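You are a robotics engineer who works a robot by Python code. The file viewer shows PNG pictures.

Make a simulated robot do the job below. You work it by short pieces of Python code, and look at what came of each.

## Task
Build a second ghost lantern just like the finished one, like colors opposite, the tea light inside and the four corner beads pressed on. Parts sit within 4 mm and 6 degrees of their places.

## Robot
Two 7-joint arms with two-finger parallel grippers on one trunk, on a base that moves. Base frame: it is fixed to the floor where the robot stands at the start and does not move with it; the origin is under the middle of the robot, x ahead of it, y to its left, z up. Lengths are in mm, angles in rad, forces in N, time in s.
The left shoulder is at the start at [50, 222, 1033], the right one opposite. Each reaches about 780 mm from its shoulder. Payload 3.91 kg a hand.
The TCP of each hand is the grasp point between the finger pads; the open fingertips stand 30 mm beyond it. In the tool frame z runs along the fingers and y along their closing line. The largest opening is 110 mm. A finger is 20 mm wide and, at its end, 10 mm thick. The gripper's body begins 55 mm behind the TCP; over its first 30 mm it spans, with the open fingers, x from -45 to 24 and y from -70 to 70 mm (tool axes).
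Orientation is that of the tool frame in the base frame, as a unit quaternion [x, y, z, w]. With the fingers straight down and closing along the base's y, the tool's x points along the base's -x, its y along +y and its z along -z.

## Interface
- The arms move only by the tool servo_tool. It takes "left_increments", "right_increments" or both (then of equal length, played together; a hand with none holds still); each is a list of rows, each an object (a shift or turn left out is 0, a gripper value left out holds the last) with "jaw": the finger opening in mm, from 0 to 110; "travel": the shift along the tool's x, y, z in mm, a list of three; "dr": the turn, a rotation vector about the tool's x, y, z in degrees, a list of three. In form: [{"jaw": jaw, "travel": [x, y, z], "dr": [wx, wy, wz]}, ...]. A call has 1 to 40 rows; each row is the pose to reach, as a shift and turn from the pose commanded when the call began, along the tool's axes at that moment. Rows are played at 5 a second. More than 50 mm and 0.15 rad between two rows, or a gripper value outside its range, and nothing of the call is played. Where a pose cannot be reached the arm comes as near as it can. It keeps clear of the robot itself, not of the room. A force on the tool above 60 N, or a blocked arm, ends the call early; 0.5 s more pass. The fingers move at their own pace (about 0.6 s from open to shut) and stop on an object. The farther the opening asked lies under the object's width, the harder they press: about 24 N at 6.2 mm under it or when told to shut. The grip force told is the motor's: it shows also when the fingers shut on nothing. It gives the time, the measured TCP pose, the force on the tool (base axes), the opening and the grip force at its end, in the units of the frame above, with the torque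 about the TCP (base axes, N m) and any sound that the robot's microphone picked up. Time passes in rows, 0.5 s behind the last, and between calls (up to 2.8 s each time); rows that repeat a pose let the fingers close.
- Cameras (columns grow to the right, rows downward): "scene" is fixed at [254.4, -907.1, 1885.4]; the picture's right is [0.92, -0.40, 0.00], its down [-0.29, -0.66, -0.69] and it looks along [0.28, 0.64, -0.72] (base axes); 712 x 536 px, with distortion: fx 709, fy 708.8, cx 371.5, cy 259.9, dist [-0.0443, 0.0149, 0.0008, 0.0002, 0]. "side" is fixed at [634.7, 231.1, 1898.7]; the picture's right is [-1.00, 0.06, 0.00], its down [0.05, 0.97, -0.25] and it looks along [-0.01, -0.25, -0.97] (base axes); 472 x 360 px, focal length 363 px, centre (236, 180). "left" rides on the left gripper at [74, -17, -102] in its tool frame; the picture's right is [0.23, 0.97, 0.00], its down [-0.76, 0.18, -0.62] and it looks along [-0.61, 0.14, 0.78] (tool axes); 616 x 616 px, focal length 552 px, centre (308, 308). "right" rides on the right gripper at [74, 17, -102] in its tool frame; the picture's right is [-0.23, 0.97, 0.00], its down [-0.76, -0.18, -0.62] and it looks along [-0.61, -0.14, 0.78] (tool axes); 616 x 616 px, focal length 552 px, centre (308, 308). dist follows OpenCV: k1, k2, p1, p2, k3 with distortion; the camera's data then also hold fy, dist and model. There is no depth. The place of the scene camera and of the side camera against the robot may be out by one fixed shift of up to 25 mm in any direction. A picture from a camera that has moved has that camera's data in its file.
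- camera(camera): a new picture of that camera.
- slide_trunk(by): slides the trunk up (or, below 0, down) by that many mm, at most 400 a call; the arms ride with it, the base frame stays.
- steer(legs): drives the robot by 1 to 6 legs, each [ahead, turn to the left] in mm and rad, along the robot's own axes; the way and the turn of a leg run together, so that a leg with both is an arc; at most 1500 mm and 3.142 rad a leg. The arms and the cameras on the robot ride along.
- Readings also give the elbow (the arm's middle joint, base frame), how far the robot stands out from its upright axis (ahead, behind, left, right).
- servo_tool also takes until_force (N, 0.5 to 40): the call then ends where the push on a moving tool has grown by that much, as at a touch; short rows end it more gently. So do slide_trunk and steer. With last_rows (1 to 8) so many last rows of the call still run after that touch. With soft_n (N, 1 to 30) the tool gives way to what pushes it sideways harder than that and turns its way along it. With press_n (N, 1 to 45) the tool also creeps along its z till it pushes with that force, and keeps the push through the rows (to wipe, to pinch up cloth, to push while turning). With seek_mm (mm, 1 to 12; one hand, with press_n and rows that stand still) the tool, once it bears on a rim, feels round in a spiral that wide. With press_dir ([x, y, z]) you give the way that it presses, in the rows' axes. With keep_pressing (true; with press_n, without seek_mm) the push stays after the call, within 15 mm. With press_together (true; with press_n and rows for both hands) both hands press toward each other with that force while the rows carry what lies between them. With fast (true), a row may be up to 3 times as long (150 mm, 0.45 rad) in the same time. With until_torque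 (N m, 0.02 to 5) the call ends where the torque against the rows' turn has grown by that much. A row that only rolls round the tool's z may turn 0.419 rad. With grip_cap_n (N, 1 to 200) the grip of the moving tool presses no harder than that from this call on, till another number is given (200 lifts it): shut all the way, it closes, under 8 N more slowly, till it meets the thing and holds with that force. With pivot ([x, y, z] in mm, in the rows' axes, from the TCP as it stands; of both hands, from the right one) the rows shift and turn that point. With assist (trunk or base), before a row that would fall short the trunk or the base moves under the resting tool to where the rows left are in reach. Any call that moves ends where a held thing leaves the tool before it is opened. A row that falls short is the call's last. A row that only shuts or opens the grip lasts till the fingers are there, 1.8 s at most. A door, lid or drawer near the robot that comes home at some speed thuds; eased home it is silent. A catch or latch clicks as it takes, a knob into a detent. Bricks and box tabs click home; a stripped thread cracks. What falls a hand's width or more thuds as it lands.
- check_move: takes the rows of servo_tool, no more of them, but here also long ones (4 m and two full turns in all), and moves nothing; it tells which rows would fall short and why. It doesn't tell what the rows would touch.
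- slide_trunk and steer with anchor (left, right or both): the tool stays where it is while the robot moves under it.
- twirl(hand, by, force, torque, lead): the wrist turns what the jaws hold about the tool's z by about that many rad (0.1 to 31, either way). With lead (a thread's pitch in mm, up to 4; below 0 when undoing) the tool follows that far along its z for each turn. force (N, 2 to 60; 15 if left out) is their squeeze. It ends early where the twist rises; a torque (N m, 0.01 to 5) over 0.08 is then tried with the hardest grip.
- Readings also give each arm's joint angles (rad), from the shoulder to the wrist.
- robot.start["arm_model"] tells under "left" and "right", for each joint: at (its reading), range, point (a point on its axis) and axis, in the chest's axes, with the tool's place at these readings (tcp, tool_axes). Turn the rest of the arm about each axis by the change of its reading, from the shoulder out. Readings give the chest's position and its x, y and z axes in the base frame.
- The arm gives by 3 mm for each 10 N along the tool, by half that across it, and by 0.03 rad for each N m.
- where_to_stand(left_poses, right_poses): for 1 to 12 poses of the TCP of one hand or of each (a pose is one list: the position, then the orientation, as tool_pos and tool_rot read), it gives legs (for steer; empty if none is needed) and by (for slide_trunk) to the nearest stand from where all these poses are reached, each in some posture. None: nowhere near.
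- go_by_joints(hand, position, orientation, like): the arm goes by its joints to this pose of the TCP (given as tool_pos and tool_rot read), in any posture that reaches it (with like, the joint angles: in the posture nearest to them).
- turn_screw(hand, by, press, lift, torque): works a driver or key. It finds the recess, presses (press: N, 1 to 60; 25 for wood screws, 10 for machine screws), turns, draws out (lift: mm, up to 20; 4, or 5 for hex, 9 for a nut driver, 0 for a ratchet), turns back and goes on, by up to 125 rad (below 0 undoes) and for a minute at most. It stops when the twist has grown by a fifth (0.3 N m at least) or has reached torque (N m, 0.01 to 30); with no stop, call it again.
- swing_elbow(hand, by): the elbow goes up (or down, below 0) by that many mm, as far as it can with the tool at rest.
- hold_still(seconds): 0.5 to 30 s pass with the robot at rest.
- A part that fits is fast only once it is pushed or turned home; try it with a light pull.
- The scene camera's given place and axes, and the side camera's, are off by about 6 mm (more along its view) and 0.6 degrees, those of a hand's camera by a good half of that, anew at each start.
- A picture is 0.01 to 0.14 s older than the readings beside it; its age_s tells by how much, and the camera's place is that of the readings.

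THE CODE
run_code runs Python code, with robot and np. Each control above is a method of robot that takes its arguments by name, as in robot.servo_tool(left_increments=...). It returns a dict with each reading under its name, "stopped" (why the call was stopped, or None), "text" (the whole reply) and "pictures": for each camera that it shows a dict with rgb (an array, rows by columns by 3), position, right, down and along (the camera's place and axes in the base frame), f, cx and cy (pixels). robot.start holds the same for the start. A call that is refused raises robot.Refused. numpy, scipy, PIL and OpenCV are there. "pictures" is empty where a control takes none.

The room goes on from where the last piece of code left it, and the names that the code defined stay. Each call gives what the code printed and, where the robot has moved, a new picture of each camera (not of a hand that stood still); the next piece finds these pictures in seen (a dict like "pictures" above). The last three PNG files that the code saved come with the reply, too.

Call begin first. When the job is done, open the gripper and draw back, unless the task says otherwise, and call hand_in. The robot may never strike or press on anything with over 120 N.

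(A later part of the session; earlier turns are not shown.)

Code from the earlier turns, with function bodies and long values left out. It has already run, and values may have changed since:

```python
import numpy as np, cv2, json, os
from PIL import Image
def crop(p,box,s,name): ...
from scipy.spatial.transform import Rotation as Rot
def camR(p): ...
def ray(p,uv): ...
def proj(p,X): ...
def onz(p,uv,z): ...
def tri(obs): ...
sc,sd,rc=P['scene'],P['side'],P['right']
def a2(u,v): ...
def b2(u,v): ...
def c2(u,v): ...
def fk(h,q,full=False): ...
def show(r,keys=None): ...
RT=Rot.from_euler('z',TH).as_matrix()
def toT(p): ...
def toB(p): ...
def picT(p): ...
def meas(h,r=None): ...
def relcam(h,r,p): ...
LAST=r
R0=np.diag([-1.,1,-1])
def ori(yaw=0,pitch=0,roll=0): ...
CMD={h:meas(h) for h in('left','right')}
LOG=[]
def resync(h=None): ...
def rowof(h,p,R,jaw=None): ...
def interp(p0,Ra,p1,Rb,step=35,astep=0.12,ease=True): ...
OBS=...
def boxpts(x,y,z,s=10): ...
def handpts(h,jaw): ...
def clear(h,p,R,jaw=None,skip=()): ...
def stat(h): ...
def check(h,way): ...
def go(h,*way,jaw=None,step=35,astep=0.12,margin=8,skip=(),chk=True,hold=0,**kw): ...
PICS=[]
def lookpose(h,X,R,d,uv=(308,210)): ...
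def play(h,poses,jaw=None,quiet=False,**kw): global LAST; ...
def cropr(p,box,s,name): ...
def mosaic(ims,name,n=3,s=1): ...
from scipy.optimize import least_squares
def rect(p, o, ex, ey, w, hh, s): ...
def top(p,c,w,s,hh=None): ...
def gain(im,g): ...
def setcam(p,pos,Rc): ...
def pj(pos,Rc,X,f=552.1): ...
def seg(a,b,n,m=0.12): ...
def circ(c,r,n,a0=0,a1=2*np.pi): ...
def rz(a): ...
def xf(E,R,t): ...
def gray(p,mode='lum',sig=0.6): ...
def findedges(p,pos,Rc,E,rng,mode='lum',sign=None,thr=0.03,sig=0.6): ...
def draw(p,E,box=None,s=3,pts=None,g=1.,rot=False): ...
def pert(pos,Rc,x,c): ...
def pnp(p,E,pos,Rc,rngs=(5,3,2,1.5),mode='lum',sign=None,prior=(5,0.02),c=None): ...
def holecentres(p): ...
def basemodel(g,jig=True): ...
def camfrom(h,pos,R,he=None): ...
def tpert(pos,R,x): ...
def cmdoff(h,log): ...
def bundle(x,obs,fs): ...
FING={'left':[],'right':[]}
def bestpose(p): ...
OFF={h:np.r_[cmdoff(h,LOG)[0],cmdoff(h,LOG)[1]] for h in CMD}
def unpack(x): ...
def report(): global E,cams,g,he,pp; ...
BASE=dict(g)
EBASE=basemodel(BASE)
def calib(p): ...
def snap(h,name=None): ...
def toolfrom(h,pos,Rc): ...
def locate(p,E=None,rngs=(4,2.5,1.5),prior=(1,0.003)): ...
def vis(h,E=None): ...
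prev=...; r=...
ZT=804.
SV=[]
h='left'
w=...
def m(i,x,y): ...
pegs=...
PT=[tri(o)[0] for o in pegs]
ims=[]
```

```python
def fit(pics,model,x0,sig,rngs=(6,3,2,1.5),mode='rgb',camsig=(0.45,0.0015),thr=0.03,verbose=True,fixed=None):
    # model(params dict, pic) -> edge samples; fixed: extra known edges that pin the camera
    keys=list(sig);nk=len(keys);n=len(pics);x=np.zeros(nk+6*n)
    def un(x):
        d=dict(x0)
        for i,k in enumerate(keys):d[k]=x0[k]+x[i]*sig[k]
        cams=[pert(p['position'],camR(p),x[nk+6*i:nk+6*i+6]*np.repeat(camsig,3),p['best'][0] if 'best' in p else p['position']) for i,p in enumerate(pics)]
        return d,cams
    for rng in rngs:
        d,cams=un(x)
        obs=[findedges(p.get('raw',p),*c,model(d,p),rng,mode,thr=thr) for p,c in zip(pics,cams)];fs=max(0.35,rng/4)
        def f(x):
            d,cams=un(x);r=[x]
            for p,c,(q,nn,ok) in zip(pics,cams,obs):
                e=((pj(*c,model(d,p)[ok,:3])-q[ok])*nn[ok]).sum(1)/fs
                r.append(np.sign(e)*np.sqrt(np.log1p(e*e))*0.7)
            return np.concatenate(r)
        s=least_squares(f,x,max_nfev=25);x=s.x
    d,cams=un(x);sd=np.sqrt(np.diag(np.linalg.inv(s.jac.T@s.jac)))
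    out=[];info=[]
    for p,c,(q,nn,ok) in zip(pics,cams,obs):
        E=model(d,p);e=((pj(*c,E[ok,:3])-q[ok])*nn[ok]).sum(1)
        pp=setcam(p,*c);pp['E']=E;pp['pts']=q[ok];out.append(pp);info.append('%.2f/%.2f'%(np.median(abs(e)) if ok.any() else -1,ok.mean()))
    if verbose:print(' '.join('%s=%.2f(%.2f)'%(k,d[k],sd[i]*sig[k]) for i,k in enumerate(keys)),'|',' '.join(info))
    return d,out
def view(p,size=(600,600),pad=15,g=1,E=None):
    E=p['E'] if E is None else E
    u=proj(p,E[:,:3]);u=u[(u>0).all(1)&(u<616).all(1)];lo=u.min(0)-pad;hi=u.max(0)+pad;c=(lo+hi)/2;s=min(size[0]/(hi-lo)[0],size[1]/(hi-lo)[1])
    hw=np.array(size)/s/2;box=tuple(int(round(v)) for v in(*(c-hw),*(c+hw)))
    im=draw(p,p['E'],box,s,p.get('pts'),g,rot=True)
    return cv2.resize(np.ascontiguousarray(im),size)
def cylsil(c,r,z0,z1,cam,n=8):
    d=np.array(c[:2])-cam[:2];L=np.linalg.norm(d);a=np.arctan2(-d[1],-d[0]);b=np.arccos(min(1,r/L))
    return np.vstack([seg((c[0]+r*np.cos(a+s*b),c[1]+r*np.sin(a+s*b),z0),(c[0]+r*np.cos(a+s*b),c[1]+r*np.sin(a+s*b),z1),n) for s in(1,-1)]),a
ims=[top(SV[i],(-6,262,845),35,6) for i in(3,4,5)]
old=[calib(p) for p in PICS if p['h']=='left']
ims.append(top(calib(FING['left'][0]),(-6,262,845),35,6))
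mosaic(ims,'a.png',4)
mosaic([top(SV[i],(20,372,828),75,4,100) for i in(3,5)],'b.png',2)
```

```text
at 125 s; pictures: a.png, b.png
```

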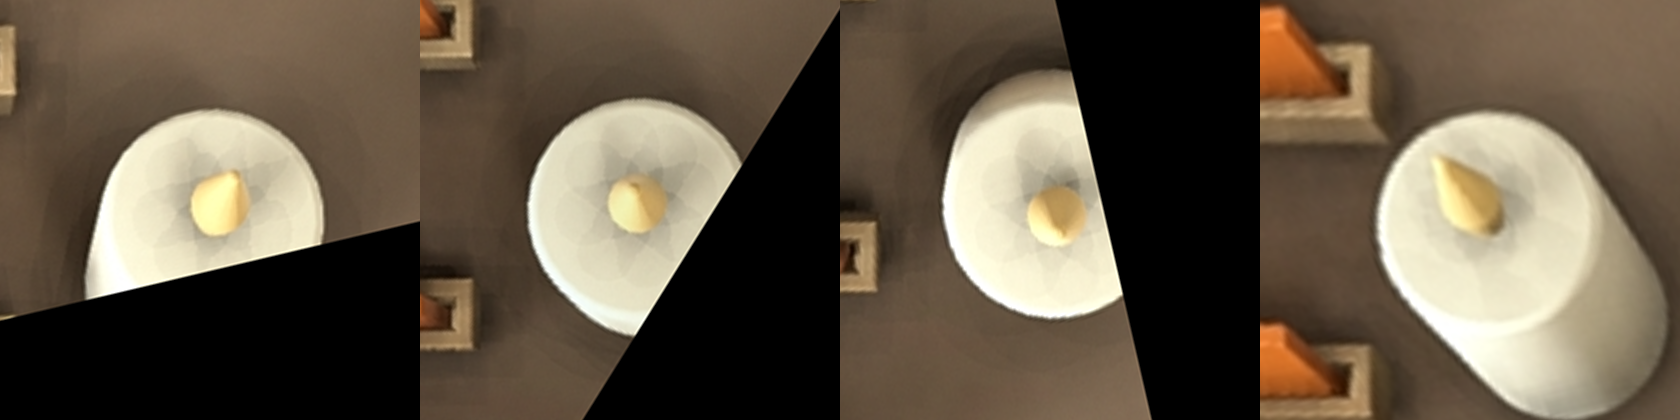

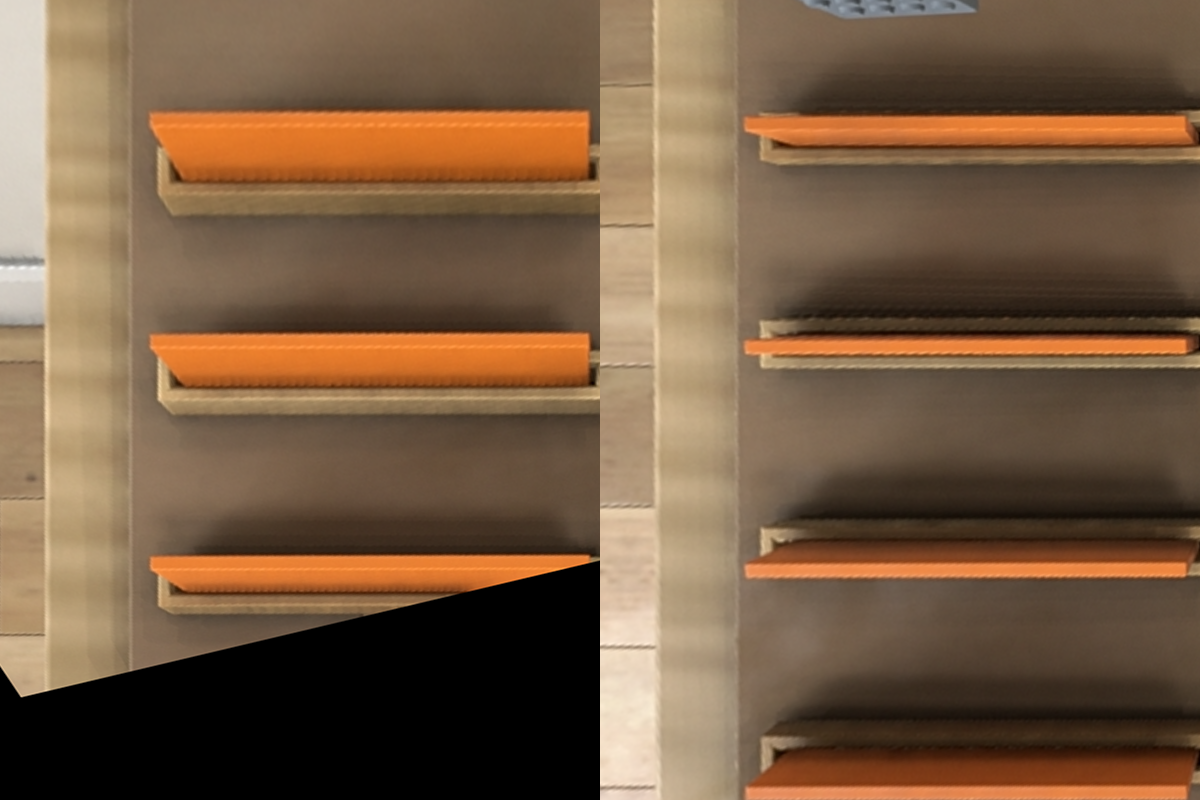

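```python
ZT=801.5;OBS['table']=((150,30),(300,470),ZT,0)
def teamodel(d,p):
    c=(d['x'],d['y']);E,a=cylsil(c,d['r'],d['z0']+2,d['z1']-2,p['position'],5)
    return np.vstack([E,circ((*c,d['z1']),d['r']-0.3,16,a+np.pi/2+.2,a+1.5*np.pi-.1),circ((*c,d['z0']),d['r']-0.3,12,a-1.1,a+1.2)])
tp=[SV[3],calib(FING['left'][0]),calib(PICS[2]),SV[5]]
TEA,o=fit(tp,teamodel,dict(x=-6.5,y=262,r=18,z0=801.5,z1=845),dict(x=3,y=3,r=1,z0=3,z1=3))
mosaic([view(p,(400,400)) for p in o],'a.png',4)
def plate(c,L,t,H,yaw,cam,tilt=0,low=0,n=12,top=True,roll=0):
    # c: middle of the top face; length along local y; visible outline down to depth H
    R=rz(yaw)@Rot.from_euler('yx',[tilt,roll],degrees=True).as_matrix();cl=(cam-c)@R
    a,b=t/2,L/2;Es=[]
    s=1 if cl[0]>0 else -1;e=1 if cl[1]>0 else -1
    if top:
        Es+=[seg((-s*a,-b,0),(-s*a,b,0),n,0.05),seg((s*a,-b,0),(s*a,b,0),n,0.05)]
        Es+=[seg((-a,k*b,0),(a,k*b,0),2,0.3) for k in(1,-1)]
    if H>0:
        Es+=[seg((s*a,-e*b,0),(s*a,-e*b,-H),6)]
        Es+=[seg((-s*a if abs(cl[1])>b else s*a,e*b,0),(-s*a if abs(cl[1])>b else s*a,e*b,-H),6)]
    return xf(np.vstack(Es),R,np.array(c,float))
def stripsmodel(d,p):
    return np.vstack([plate(np.array([d['x%d'%k],d['y%d'%k],d['z']]),d['L'],d['t'],14,d['a%d'%k],p['position']) for k in range(4)])
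x0=dict(z=831.5,L=108,t=3.4);sg=dict(z=3,L=2,t=.5)
for k in range(4):x0.update({'x%d'%k:-76+55*k,'y%d'%k:352+0,'a%d'%k:0});sg.update({'x%d'%k:3,'y%d'%k:3,'a%d'%k:1})
for o_ in [[m(3,375,646),m(4,1108,650),m(5,1678,799)],[m(3,195,611),m(4,985,508),m(5,1699,582)],[m(4,822,852),m(5,1343,722)],[m(4,726,646),m(5,1410,530)]]:print(*tri(o_))
```

```text
x=-6.31(0.33) y=260.85(0.27) r=19.19(0.08) z0=802.25(0.86) z1=840.67(0.75) | 0.06/0.55 0.07/1.00 0.13/0.58 0.08/0.61
[ 89.03 299.75 830.91] [0.88 0.33 0.66]
[ 88.21 407.05 832.26] [0.27 0.62 0.51]
[-75.26 297.49 825.2 ] [1.04 1.04]
[-74.71 405.27 835.15] [0.72 0.72]
at 125 s; pictures: a.png
```

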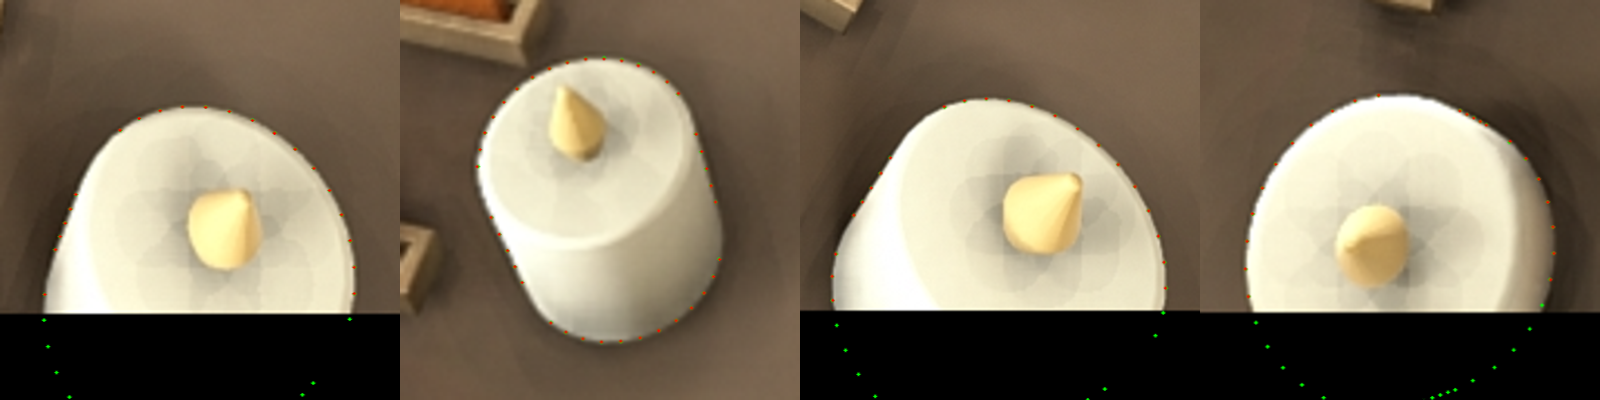

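```python
for k in range(4):x0.update({'x%d'%k:-76+54.9*k,'y%d'%k:353.,'a%d'%k:0})
STR,o=fit([SV[3],SV[4],SV[5],calib(PICS[2])],stripsmodel,x0,sg,rngs=(4,3,2,1.5))
mosaic([view(p,(800,600)) for p in o],'a.png',2)
OBS['strips']=((6.5,353),(90,62),832,0);OBS['tea']=((-6.3,260.9),(19,19),863,0);OBS['posts']=((198.7,270),(11,109),974,0);OBS['base']=((-0.8,-3.3),(70,70),828,0)
h='left'
go(h,((-6.3,260.9,960),ori(90,0)),jaw=62,hold=1)
go(h,((-6.3,260.9,895),ori(90,0)),hold=1,margin=2);stat(h)
p=snap(h);d,o=fit([p],teamodel,TEA,dict(x=3,y=3));mosaic([view(o[0],(600,600),60)],'b.png',1)
print(p['best'][0])
```

```text
z=831.41(0.86) L=108.37(0.37) t=3.76(0.03) x0=-76.14(0.27) y0=353.86(0.38) a0=0.12(0.09) x1=-21.17(0.26) y1=353.86(0.36) a1=0.06(0.06) x2=33.83(0.36) y2=353.90(0.36) a2=0.12(0.07) x3=88.72(0.51) y3=353.99(0.37) a3=0.05(0.08) | 0.15/0.68 0.22/0.97 0.19/0.87 0.16/0.87
left t 127.1 pos [ -7.77 260.17 895.4 ] err [-1.47 -0.73  0.4 ] rerr deg [-0.    0.   -0.13] F [-0.1  -0.26 -0.7 ] w 61.9 g 0.1 q [ 1.42  0.95 -1.75  1.88 -1.75  1.31 -0.62] elb [-184.  478. 1163.]
x=-4.33(1.44) y=262.58(1.29) | 0.29/0.05
[ -7.96 260.67 895.34]
at 128 s; pictures: scene, left, side, a.png, b.png
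```

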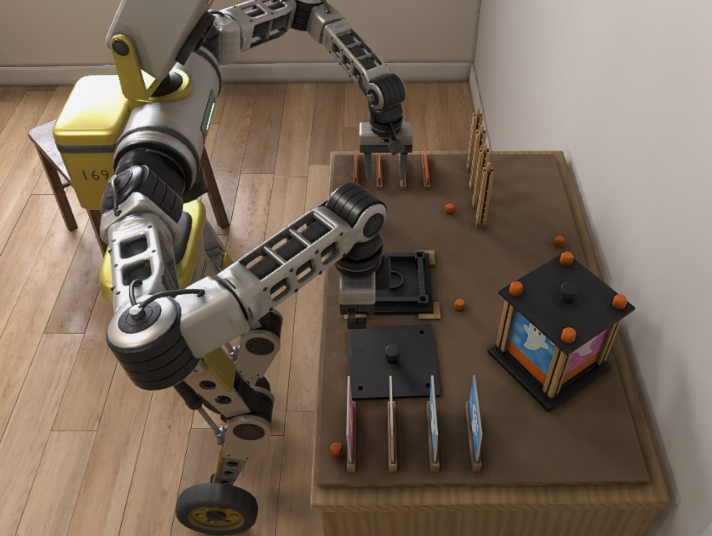

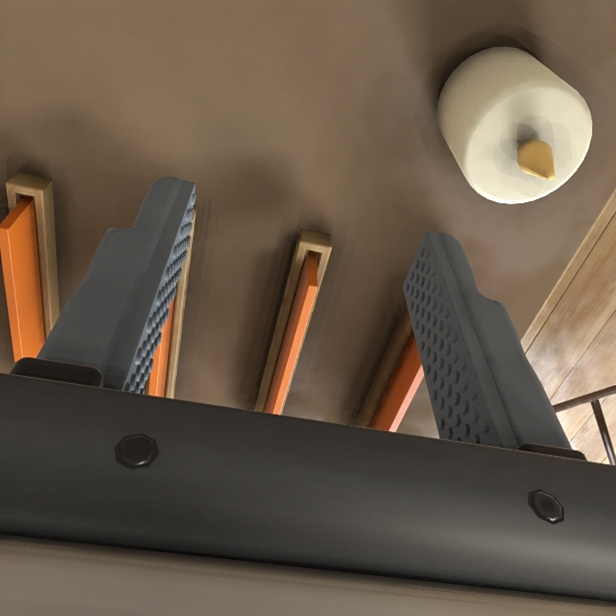

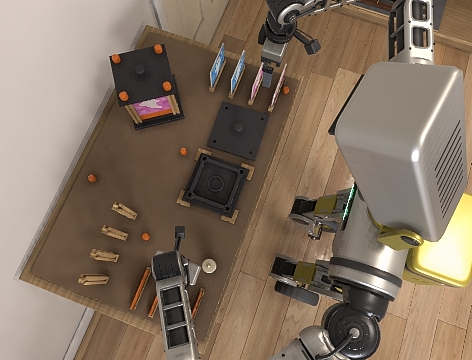

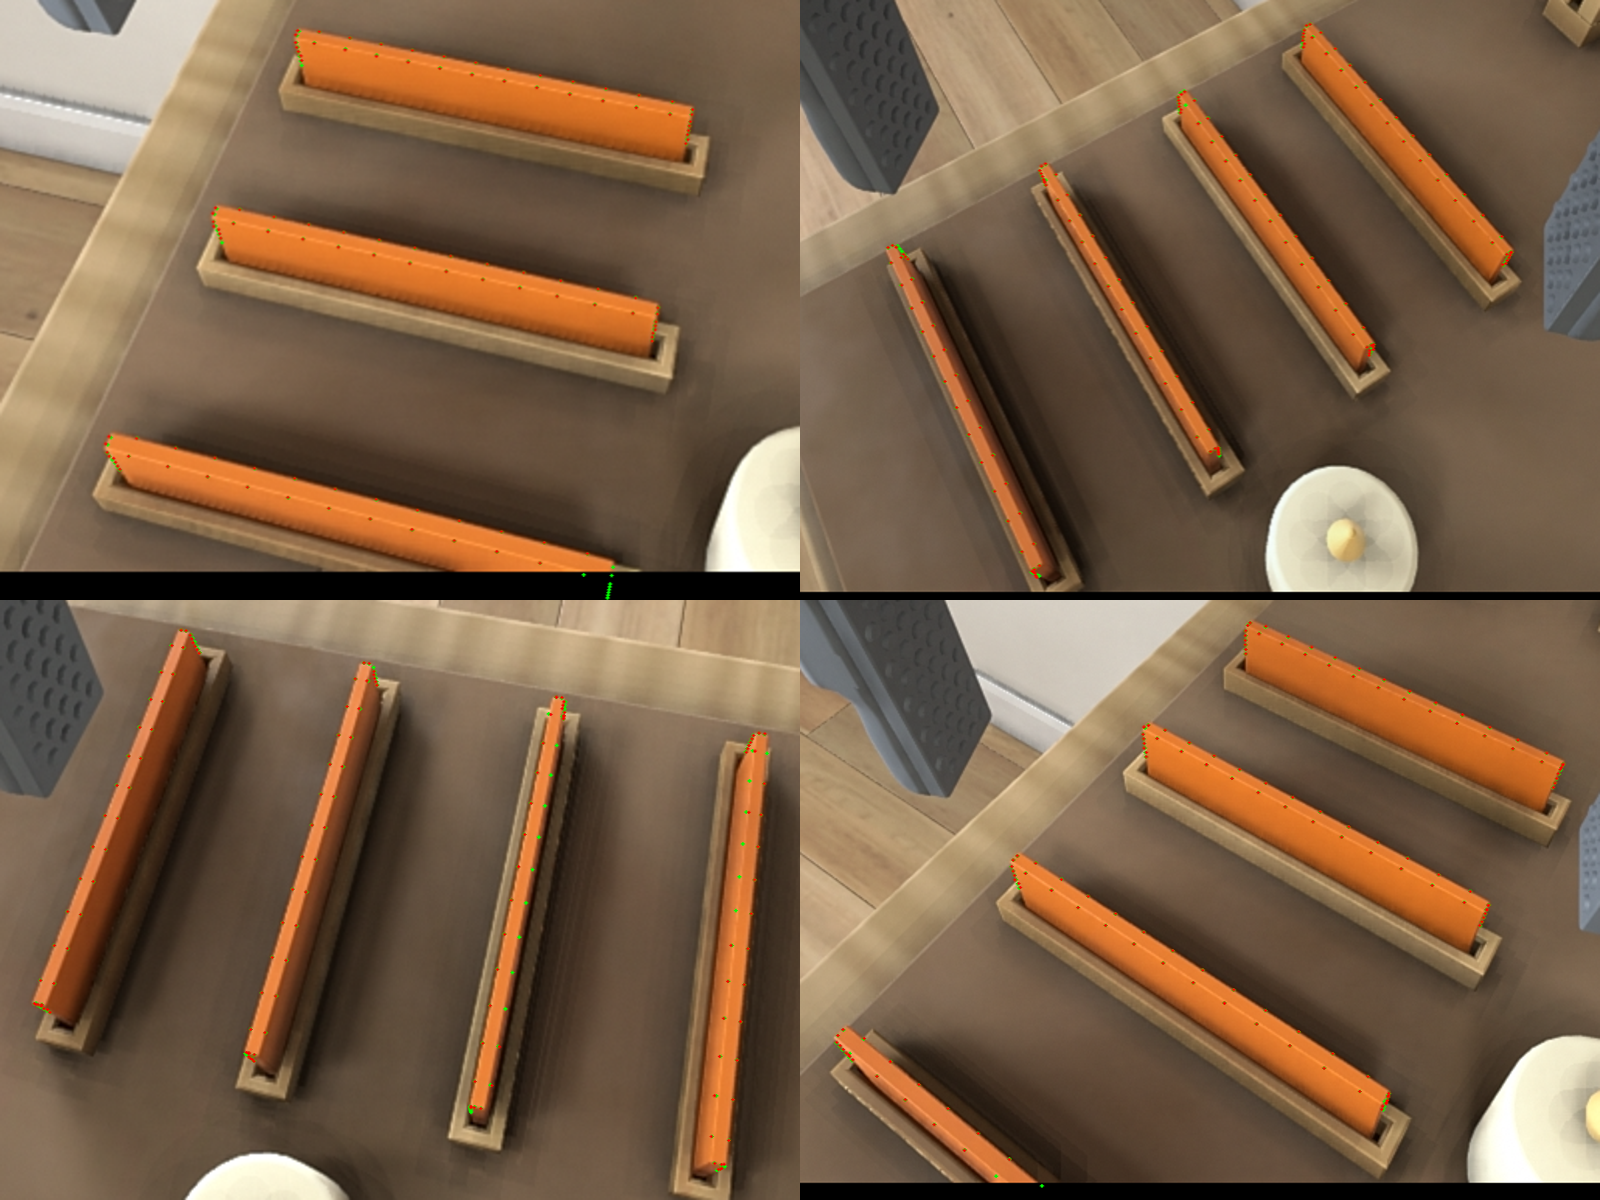

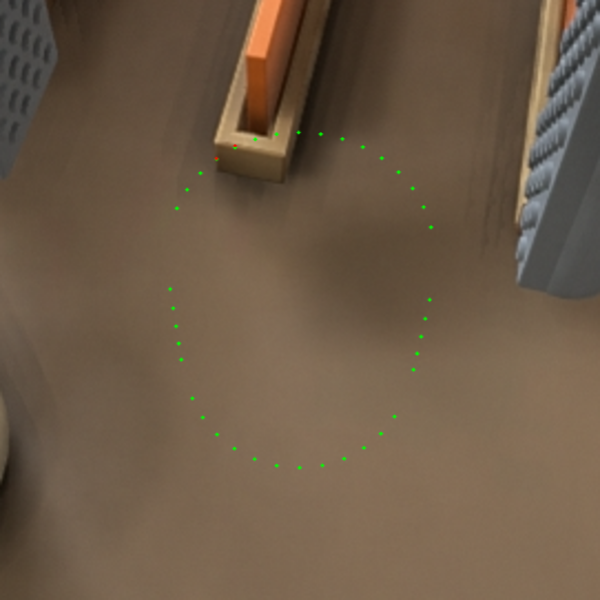

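```python
for hh,c,r in LOG[-3:]:print(r['time'],c[0],r['left_contact_force'],r['stopped'],[l for l in r['text'].split('\n') if 'sound' in l or 'heard' in l])
p1=p
X=onz(p1,(531,143),841.5);print(X)
d,o=fit([p1],teamodel,dict(TEA,x=X[0],y=X[1],z0=802,z1=840.7),dict(x=3,y=3),rngs=(12,6,3,2))
OBS['tea']=((d['x'],d['y']),(19,19),863,0)
go(h,((-6.3,260.9,980),ori(90,0)),margin=2)
go(h,((d['x'],d['y'],960),ori(90,0)),hold=1);p2=snap(h)
d,o=fit([p1,p2],teamodel,dict(d),dict(x=3,y=3),rngs=(8,4,2));TEA2=d
mosaic([view(q,(500,500),40) for q in o],'b.png',2)
s1=robot.camera(camera='side')['pictures']['side'];s2=robot.camera(camera='scene')['pictures']['scene']
mosaic([np.array(Image.fromarray(q['rgb']).crop((10,10,310,360)).resize((750,875),Image.LANCZOS)) for q in(sd,s1)],'a.png',2)
```

```text
125.1 [ 27.45 327.11 987.44] [1.2, -0.4, -0.4] None []
126.3 [ -6.3 260.9 960. ] [0.5, -0.3, 0.0] None []
127.1 [ -6.3 260.9 895. ] [-0.2, -0.2, -0.7] None []
[-68.23 228.37 841.5 ]
x=-64.44(0.49) y=231.76(0.47) | 0.27/1.00
x=-64.52(0.42) y=231.94(0.40) | 0.26/1.00 1.44/0.18
at 130 s; pictures: scene, left, side, b.png, a.png
```

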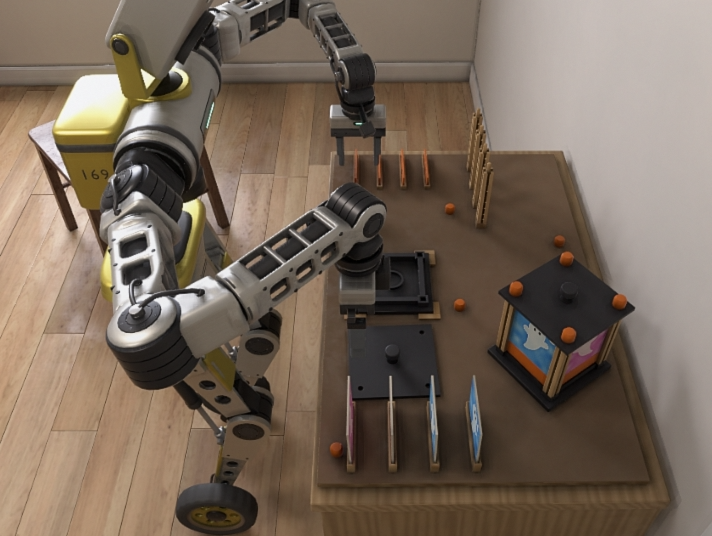

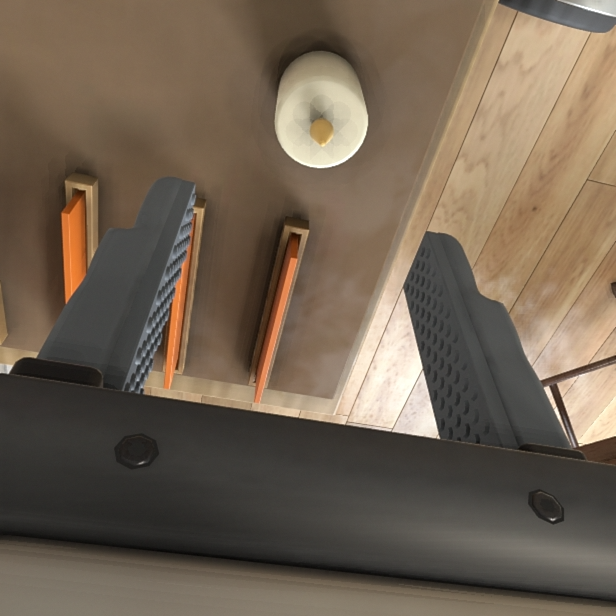

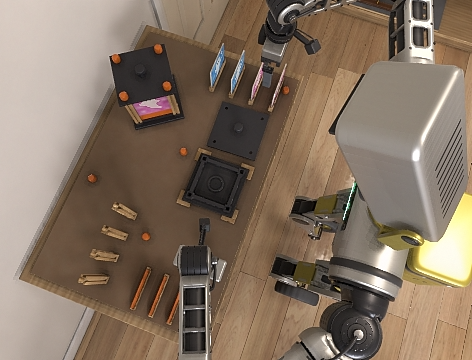

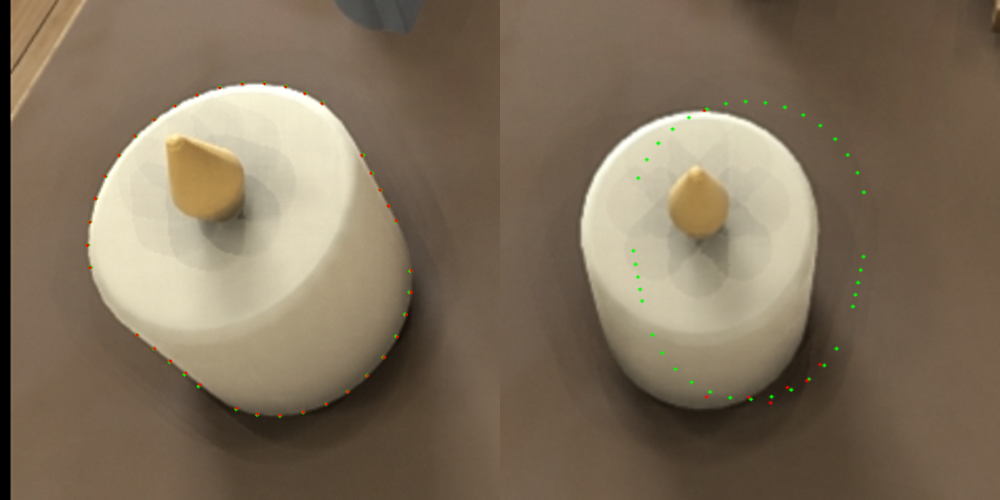

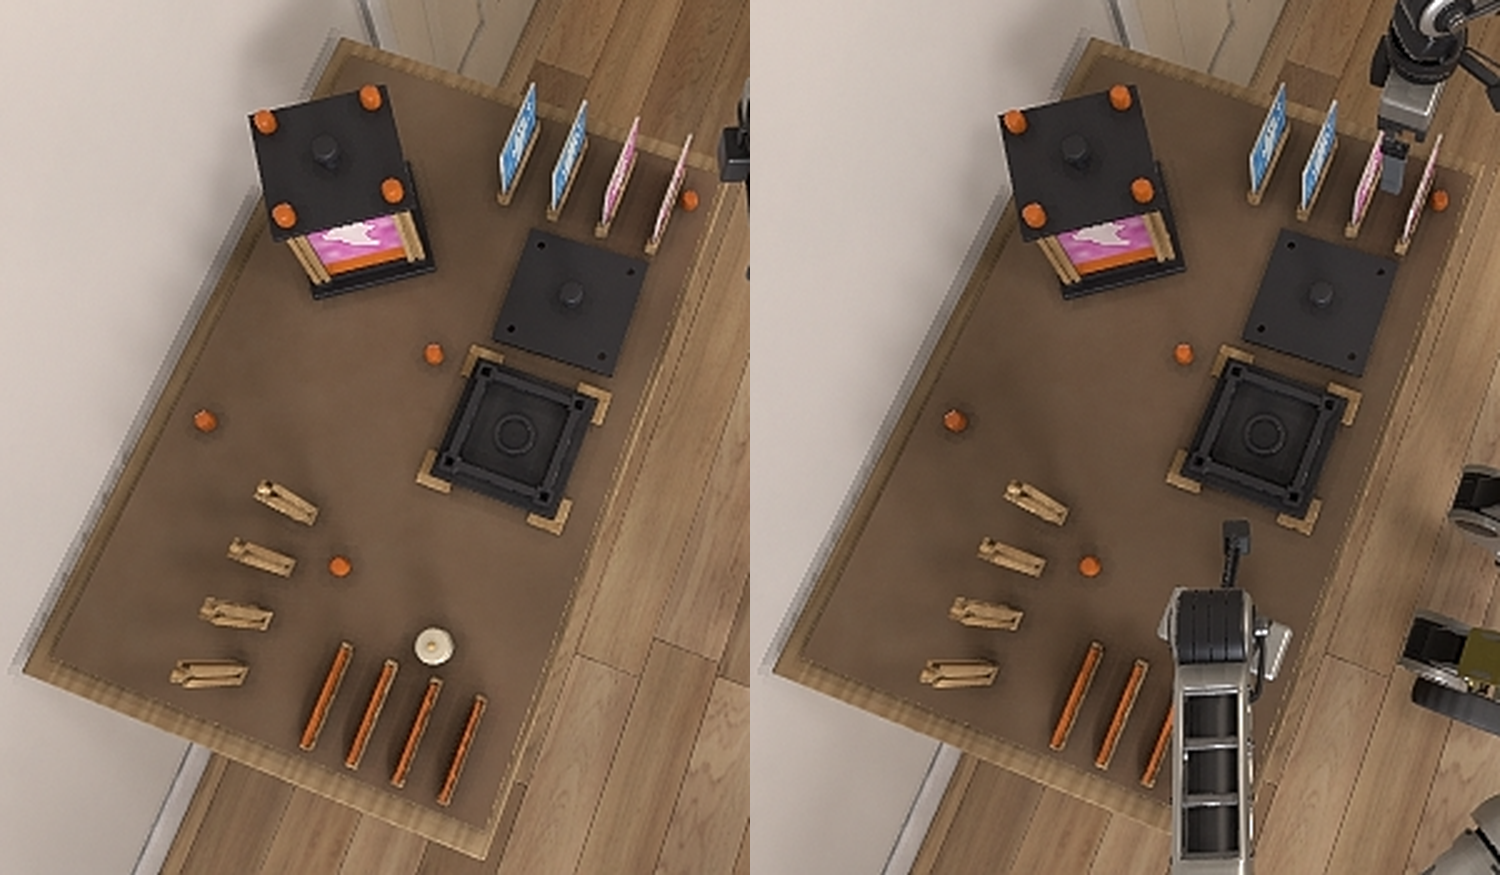

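```python
def findtea(p,uv=None,guess=None):
    X=onz(p,uv,841.5) if uv is not None else guess
    return fit([p],teamodel,dict(TEA,x=X[0],y=X[1],z0=802,z1=840.7),dict(x=3,y=3),rngs=(12,6,3,2))
d,o=findtea(p2,(321,122))
LAST=robot.hold_still(seconds=2);p3=snap(h);d,o=findtea(p3,(321,122))
OBS['tea']=((d['x'],d['y']),(19,19),863,0)
go(h,((d['x'],d['y'],900),ori(90,0)),hold=1,margin=2);stat(h);p4=snap(h);d,o=findtea(p4,guess=(d['x'],d['y']))
print(p4['best'][0]);mosaic([view(q,(500,500),40) for q in o],'b.png',1)
```

```text
x=-72.13(0.49) y=228.74(0.51) | 0.08/1.00
x=-71.91(0.49) y=228.77(0.51) | 0.11/1.00
left t 132.5 pos [-73.42 227.33 901.1 ] err [-1.51 -1.45  1.1 ] rerr deg [-0.    0.   -0.04] F [-0.14 -0.17  0.7 ] w 61.9 g 0.1 q [ 1.4   0.98 -1.76  2.14 -1.84  1.35 -0.37] elb [-191.  482. 1161.]
x=-72.69(0.46) y=228.86(0.48) | 0.14/1.00
[-73.63 227.74 901.14]
at 133 s; pictures: scene, left, side, b.png
```

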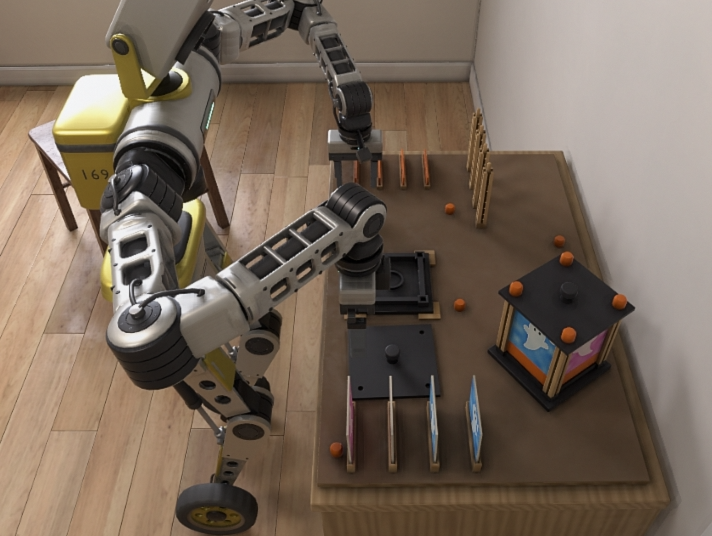

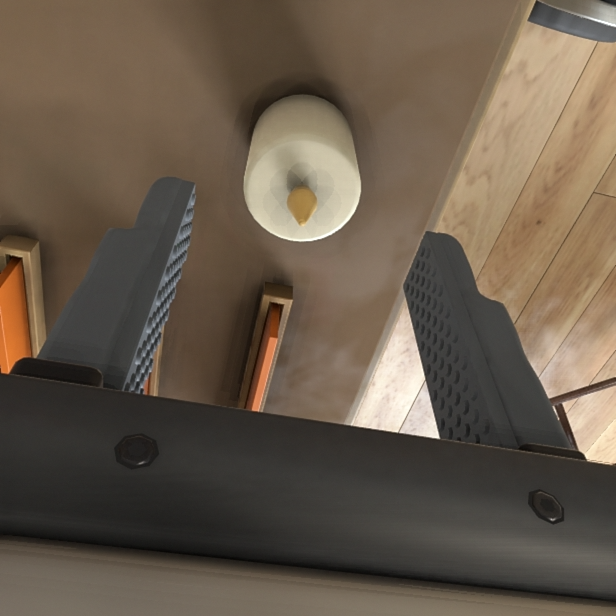

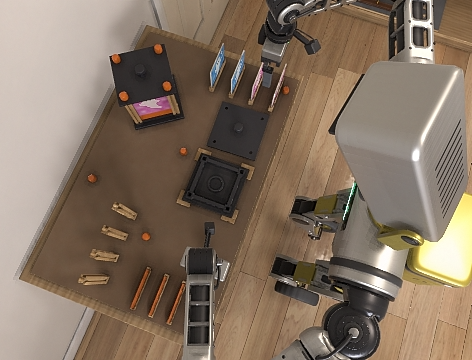

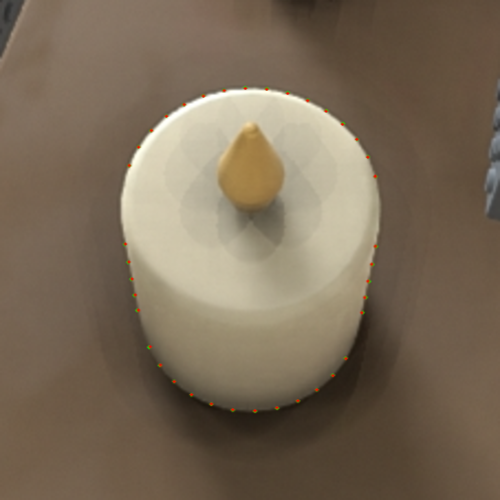

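```python
def grip(h,j,n=4,**kw):
    r=play(h,[CMD[h]]*n,jaw=j,**kw);print('grip',LAST[h+'_width'],LAST[h+'_grip_force'],'F',force(h));return r
def force(h):
    return np.array(LAST.get(h+'_mean force',LAST[h+'_contact_force']))@RT
go(h,((-71.6,229.4,844),ori(90,0)),step=15,hold=1,skip=('tea',),margin=4);stat(h)
p=snap(h);print(p['best'][0])
grip(h,0);stat(h)
OBS.pop('tea')
go(h,((-71.6,229.4,915),ori(90,0)),step=20);stat(h)
go(h,((-0.8,-3.3,895),ori(90,0)),hold=1);stat(h)
p=snap(h)
def intool(p):
    q=setcam(p,*camfrom(p['h'],np.zeros(3),R0));q['best']=(np.zeros(3),R0);return q   # tool at origin, fingers down
def teaheld(d,p):
    c=(d['x'],d['y']);cam=p['position'];a=np.arctan2(cam[1]-c[1],cam[0]-c[0])
    return np.vstack([circ((*c,d['z0']+38.6),19.19-0.3,12,a+np.pi-.8,a+np.pi+.9),circ((*c,d['z0']),19.19-0.3,14,a-0.75,a+0.85)])
d,o=fit([intool(p)],teaheld,dict(x=0,y=0,z0=-42),dict(x=2,y=2,z0=1),camsig=(0.01,1e-5),rngs=(10,5,3,2))
mosaic([view(o[0],(600,600),60)],'a.png',1)
```

```text
left t 133.9 pos [-71.87 229.52 842.7 ] err [-0.27  0.12 -1.3 ] rerr deg [-0.    0.   -0.13] F [0.44 0.74 0.5 ] w 61.9 g 0.1 q [ 1.29  0.94 -1.83  2.04 -1.96  1.22 -0.38] elb [-188.  474. 1138.]
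[-72.11 229.75 843.73]
grip 36.7 23.6 F [-0.38  0.03 -0.13]
left t 135.0 pos [-72.14 229.41 842.7 ] err [-0.54  0.01 -1.3 ] rerr deg [-0.    0.   -0.13] F [-0.12  1.04 -0.7 ] w 36.7 g 23.6 q [ 1.29  0.94 -1.83  2.04 -1.96  1.23 -0.38] elb [-188.  474. 1138.]
left t 136.5 pos [-69.61 229.09 916.  ] err [ 1.99 -0.31  1.  ] rerr deg [-0.    0.   -0.13] F [0.72 0.09 0.6 ] w 36.7 g 24.6 q [ 1.42  0.99 -1.74  2.15 -1.8   1.38 -0.39] elb [-190.  481. 1169.]
left t 138.5 pos [ -1.32  -2.75 895.7 ] err [-0.52  0.55  0.7 ] rerr deg [-0.    0.   -0.04] F [-0.38 -0.38 -0.4 ] w 36.7 g 23.8 q [ 1.38  0.16 -1.7   1.5  -1.75  1.4  -0.21] elb [ -82.  273. 1134.]
x=-1.72(0.13) y=0.08(0.11) z0=-42.54(0.19) | 0.11/1.00
at 139 s; pictures: scene, left, side, a.png
```

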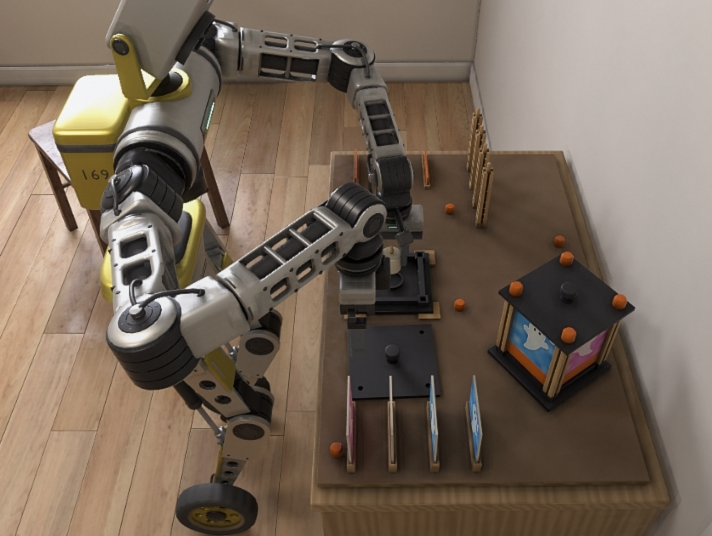

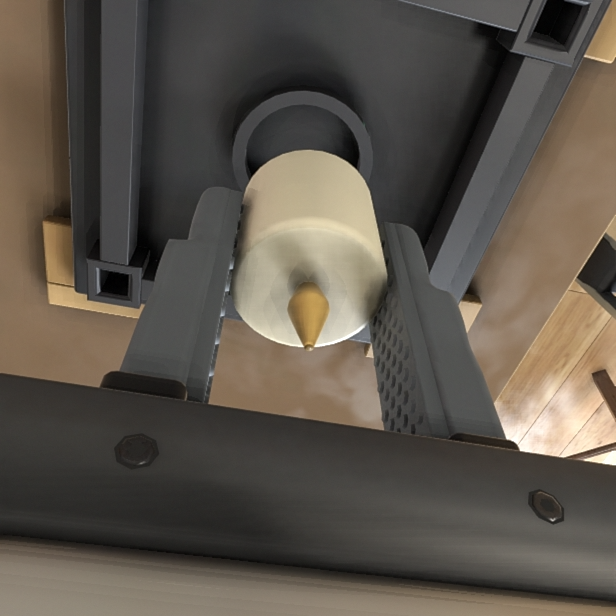

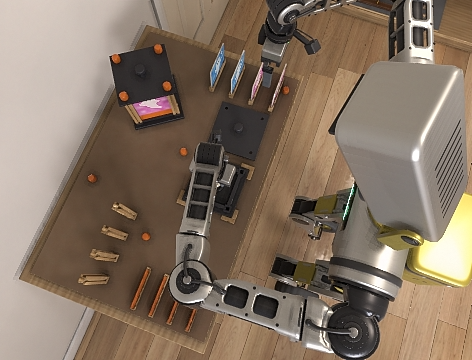

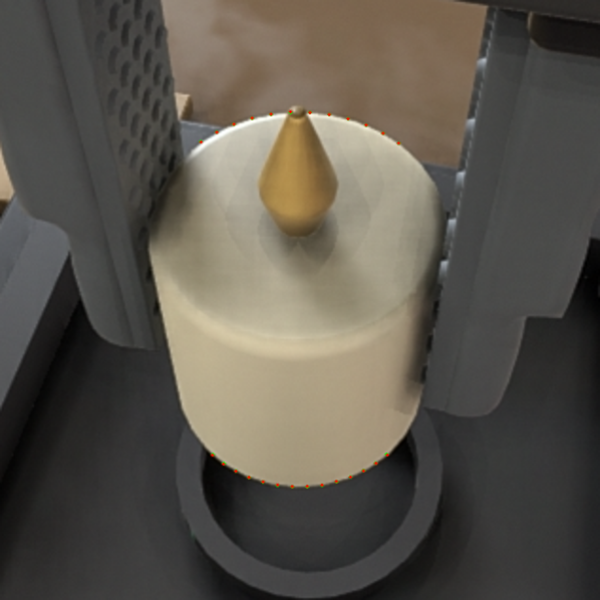

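```python
def hullmask(M,p,X,grow=3):
    c=(X-p['position'])@camR(p).T;X=X[c[:,2]>5]
    if len(X)<3:return
    u=np.clip(proj(p,X),-5000,5000).astype(np.int32);H=cv2.convexHull(u);cv2.fillConvexPoly(M,H,1);cv2.polylines(M,[H],True,1,2*grow+1)
def corners(x,y,z):return np.array([(a,b,c) for a in x for b in y for c in z],float)
def handmask(h,w,held=()):
    q=setcam({'f':552.1,'cx':308,'cy':308},*camfrom(h,np.zeros(3),np.eye(3)));M=np.zeros((616,616),np.uint8);j=w/2
    for s in(1,-1):
        hullmask(M,q,corners((-10.5,10.5),(s*j,s*(j+10.5)),(30.5,0)));hullmask(M,q,corners((-11,11),(s*j,s*(j+17)),(9,-55)))
        hullmask(M,q,corners((-13,13),(s*j,s*(j+17)),(-40,-55)))
    poly=[(0,370),(616,458),(616,616),(0,616)] if h=='left' else [(0,460),(616,368),(616,616),(0,616)]
    cv2.fillConvexPoly(M,np.array(poly,np.int32),1)
    for X in held:hullmask(M,q,X)
    return M
def visible(p,E,M):
    u=proj(p,E[:,:3]);c=(E[:,:3]-p['position'])@camR(p).T
    ok=(u>4).all(1)&(u<612).all(1)&(c[:,2]>0);ui=np.clip(u.astype(int),0,615)
    return ok&(M[ui[:,1],ui[:,0]]==0)
def dense(E,k=2):
    return np.vstack([E+np.c_[E[:,3:]*s,np.zeros((len(E),3))] for s in np.linspace(-.6,.6,k)])
def locate2(p,E,held=(),world=(),rngs=(5,3,2,1.5),mode='lum',prior=(1,0.002),thr=0.03):
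    M=handmask(p['h'],p['w'],held)
    for X in world:hullmask(M,p,X)
    E=E[visible(p,E,M)]
    c,e,res,xx=pnp(p['raw'],E,p['position'],camR(p),rngs=rngs,prior=prior,c=p['best'][0],mode=mode)
    q=setcam(p,*c);q['E']=E;q['pts']=e[0][e[2]];tp,tR=toolfrom(p['h'],*c);q['vis']=(tp,tR);q['res']=res
    return q
def cylpts(c,r,z0,z1,n=24):return np.vstack([circ((c[0],c[1],z),r,n)[:,:3] for z in(z0,z1)])
teaT=np.array([1.45,0.08,42.2])  # bottom centre in tool axes
held=[cylpts(teaT,19.2,42.2,2)]
Ering=np.vstack([EBASE,circ((BASE['bx'],BASE['by'],BASE['bz']-8),BASE['ro'],64)])
tgt=np.array([BASE['bx'],BASE['by'],821.5]);R=ori(90,0)
go(h,(tgt-R@teaT,R),step=12,hold=1,margin=None)
for it in range(5):
    q=locate2(snap(h),Ering,held);tp,tR=q['vis'];e=tgt-(tp+tR@teaT);print('err',e,q['res'],len(q['E']),'best-vis',q['best'][0]-tp)
    if np.abs(e[:2]).max()<0.45:break
    play(h,[(CMD[h][0]+np.r_[e[:2],0],R)]*2)
mosaic([draw(q,q['E'],(60,0,560,400),2.2,q['pts'],1.4)],'a.png',1)
```

```text
err [1.24 0.26 0.87] 0.20905174985314484 186 best-vis [-0.39  0.46 -0.23]
err [ 0.3  -0.75  0.02] 0.2294208685083417 181 best-vis [ 0.6  -0.62  0.25]
err [-0.9   0.23  0.01] 0.21775471610608557 183 best-vis [-0.53  0.57 -0.29]
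err [ 0.32  0.41 -0.75] 0.22990491808900895 188 best-vis [ 0.17  0.78 -0.06]
at 141 s; pictures: scene, left, side, a.png
```

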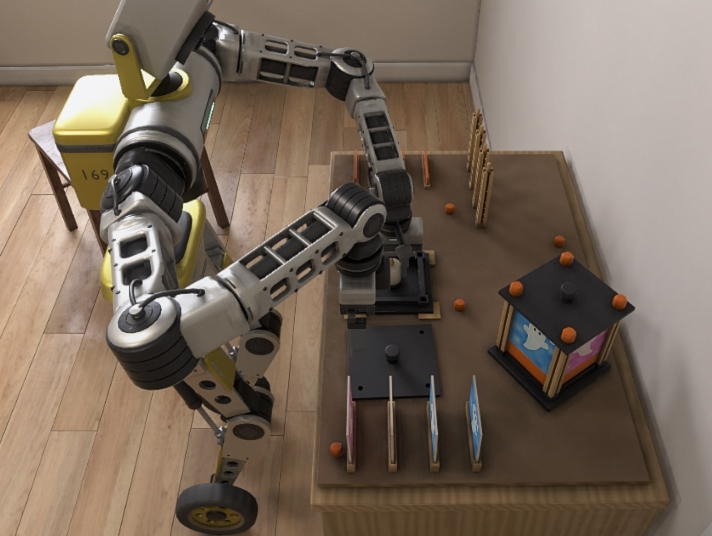

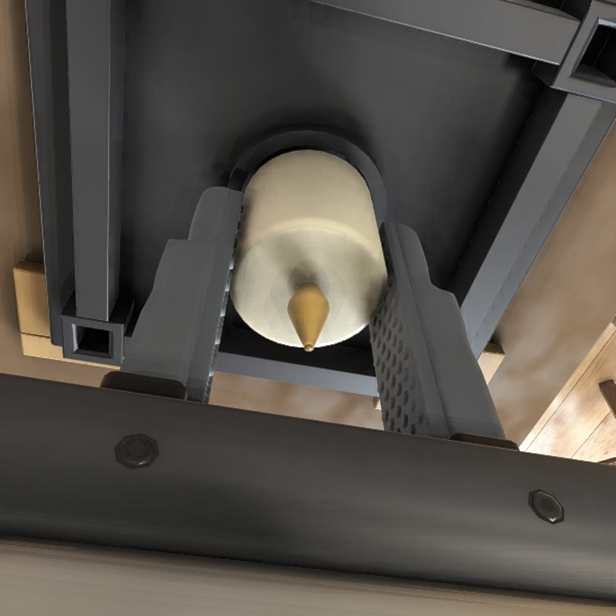

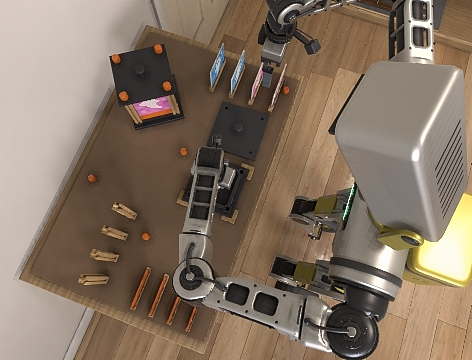

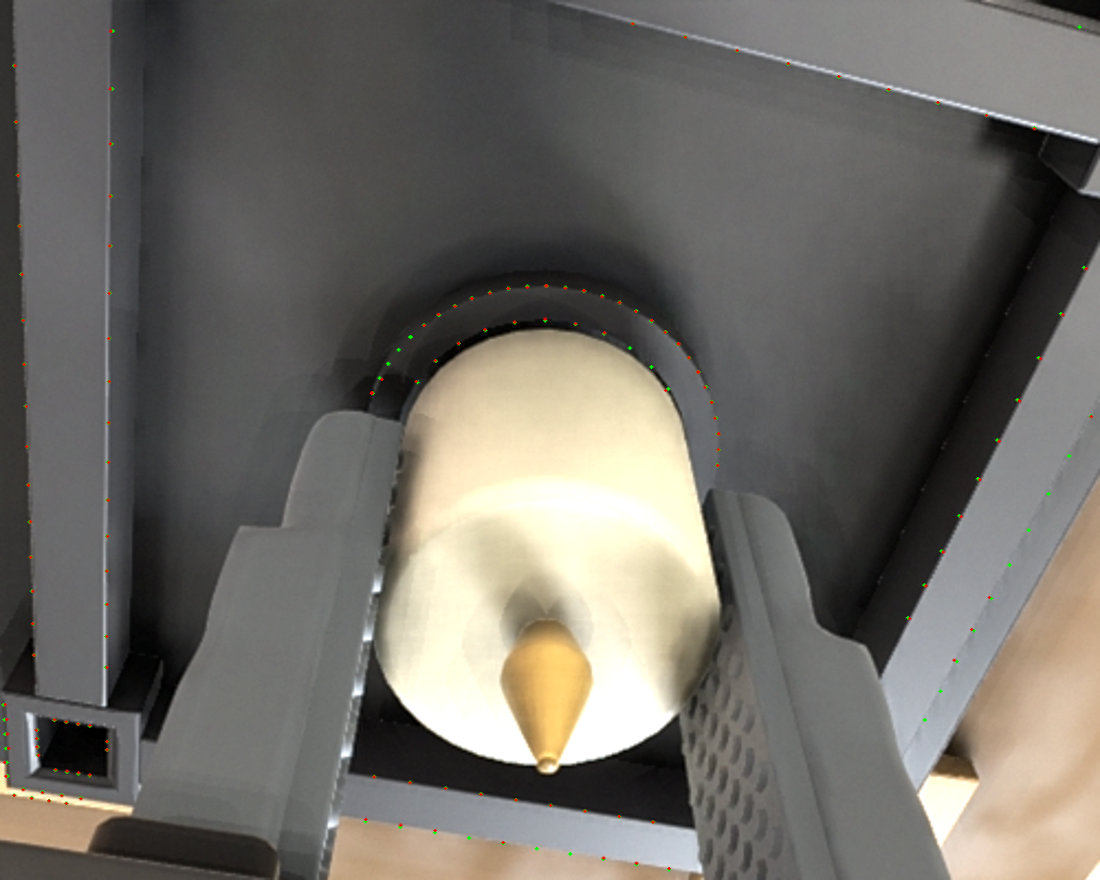

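```python
r=play(h,[CMD[h]]*10,press_n=5);stat(h);print(force(h))
q=locate2(snap(h),Ering,held);tp,tR=q['vis'];print('bottom',tp+tR@teaT,q['res'])
```

```text
left t 143.5 pos [ -0.53  -1.54 855.7 ] err [0. 0. 0.] rerr deg [0. 0. 0.] F [-0.16  1.89  5.  ] w 36.7 g 23.8 q [ 1.31  0.14 -1.74  1.43 -1.8   1.34 -0.23] elb [ -83.  264. 1116.]
[-0.37  0.31  2.83]
bottom [ -0.93  -3.35 814.14] 0.24497461433126277
at 144 s; pictures: scene, left, side
```

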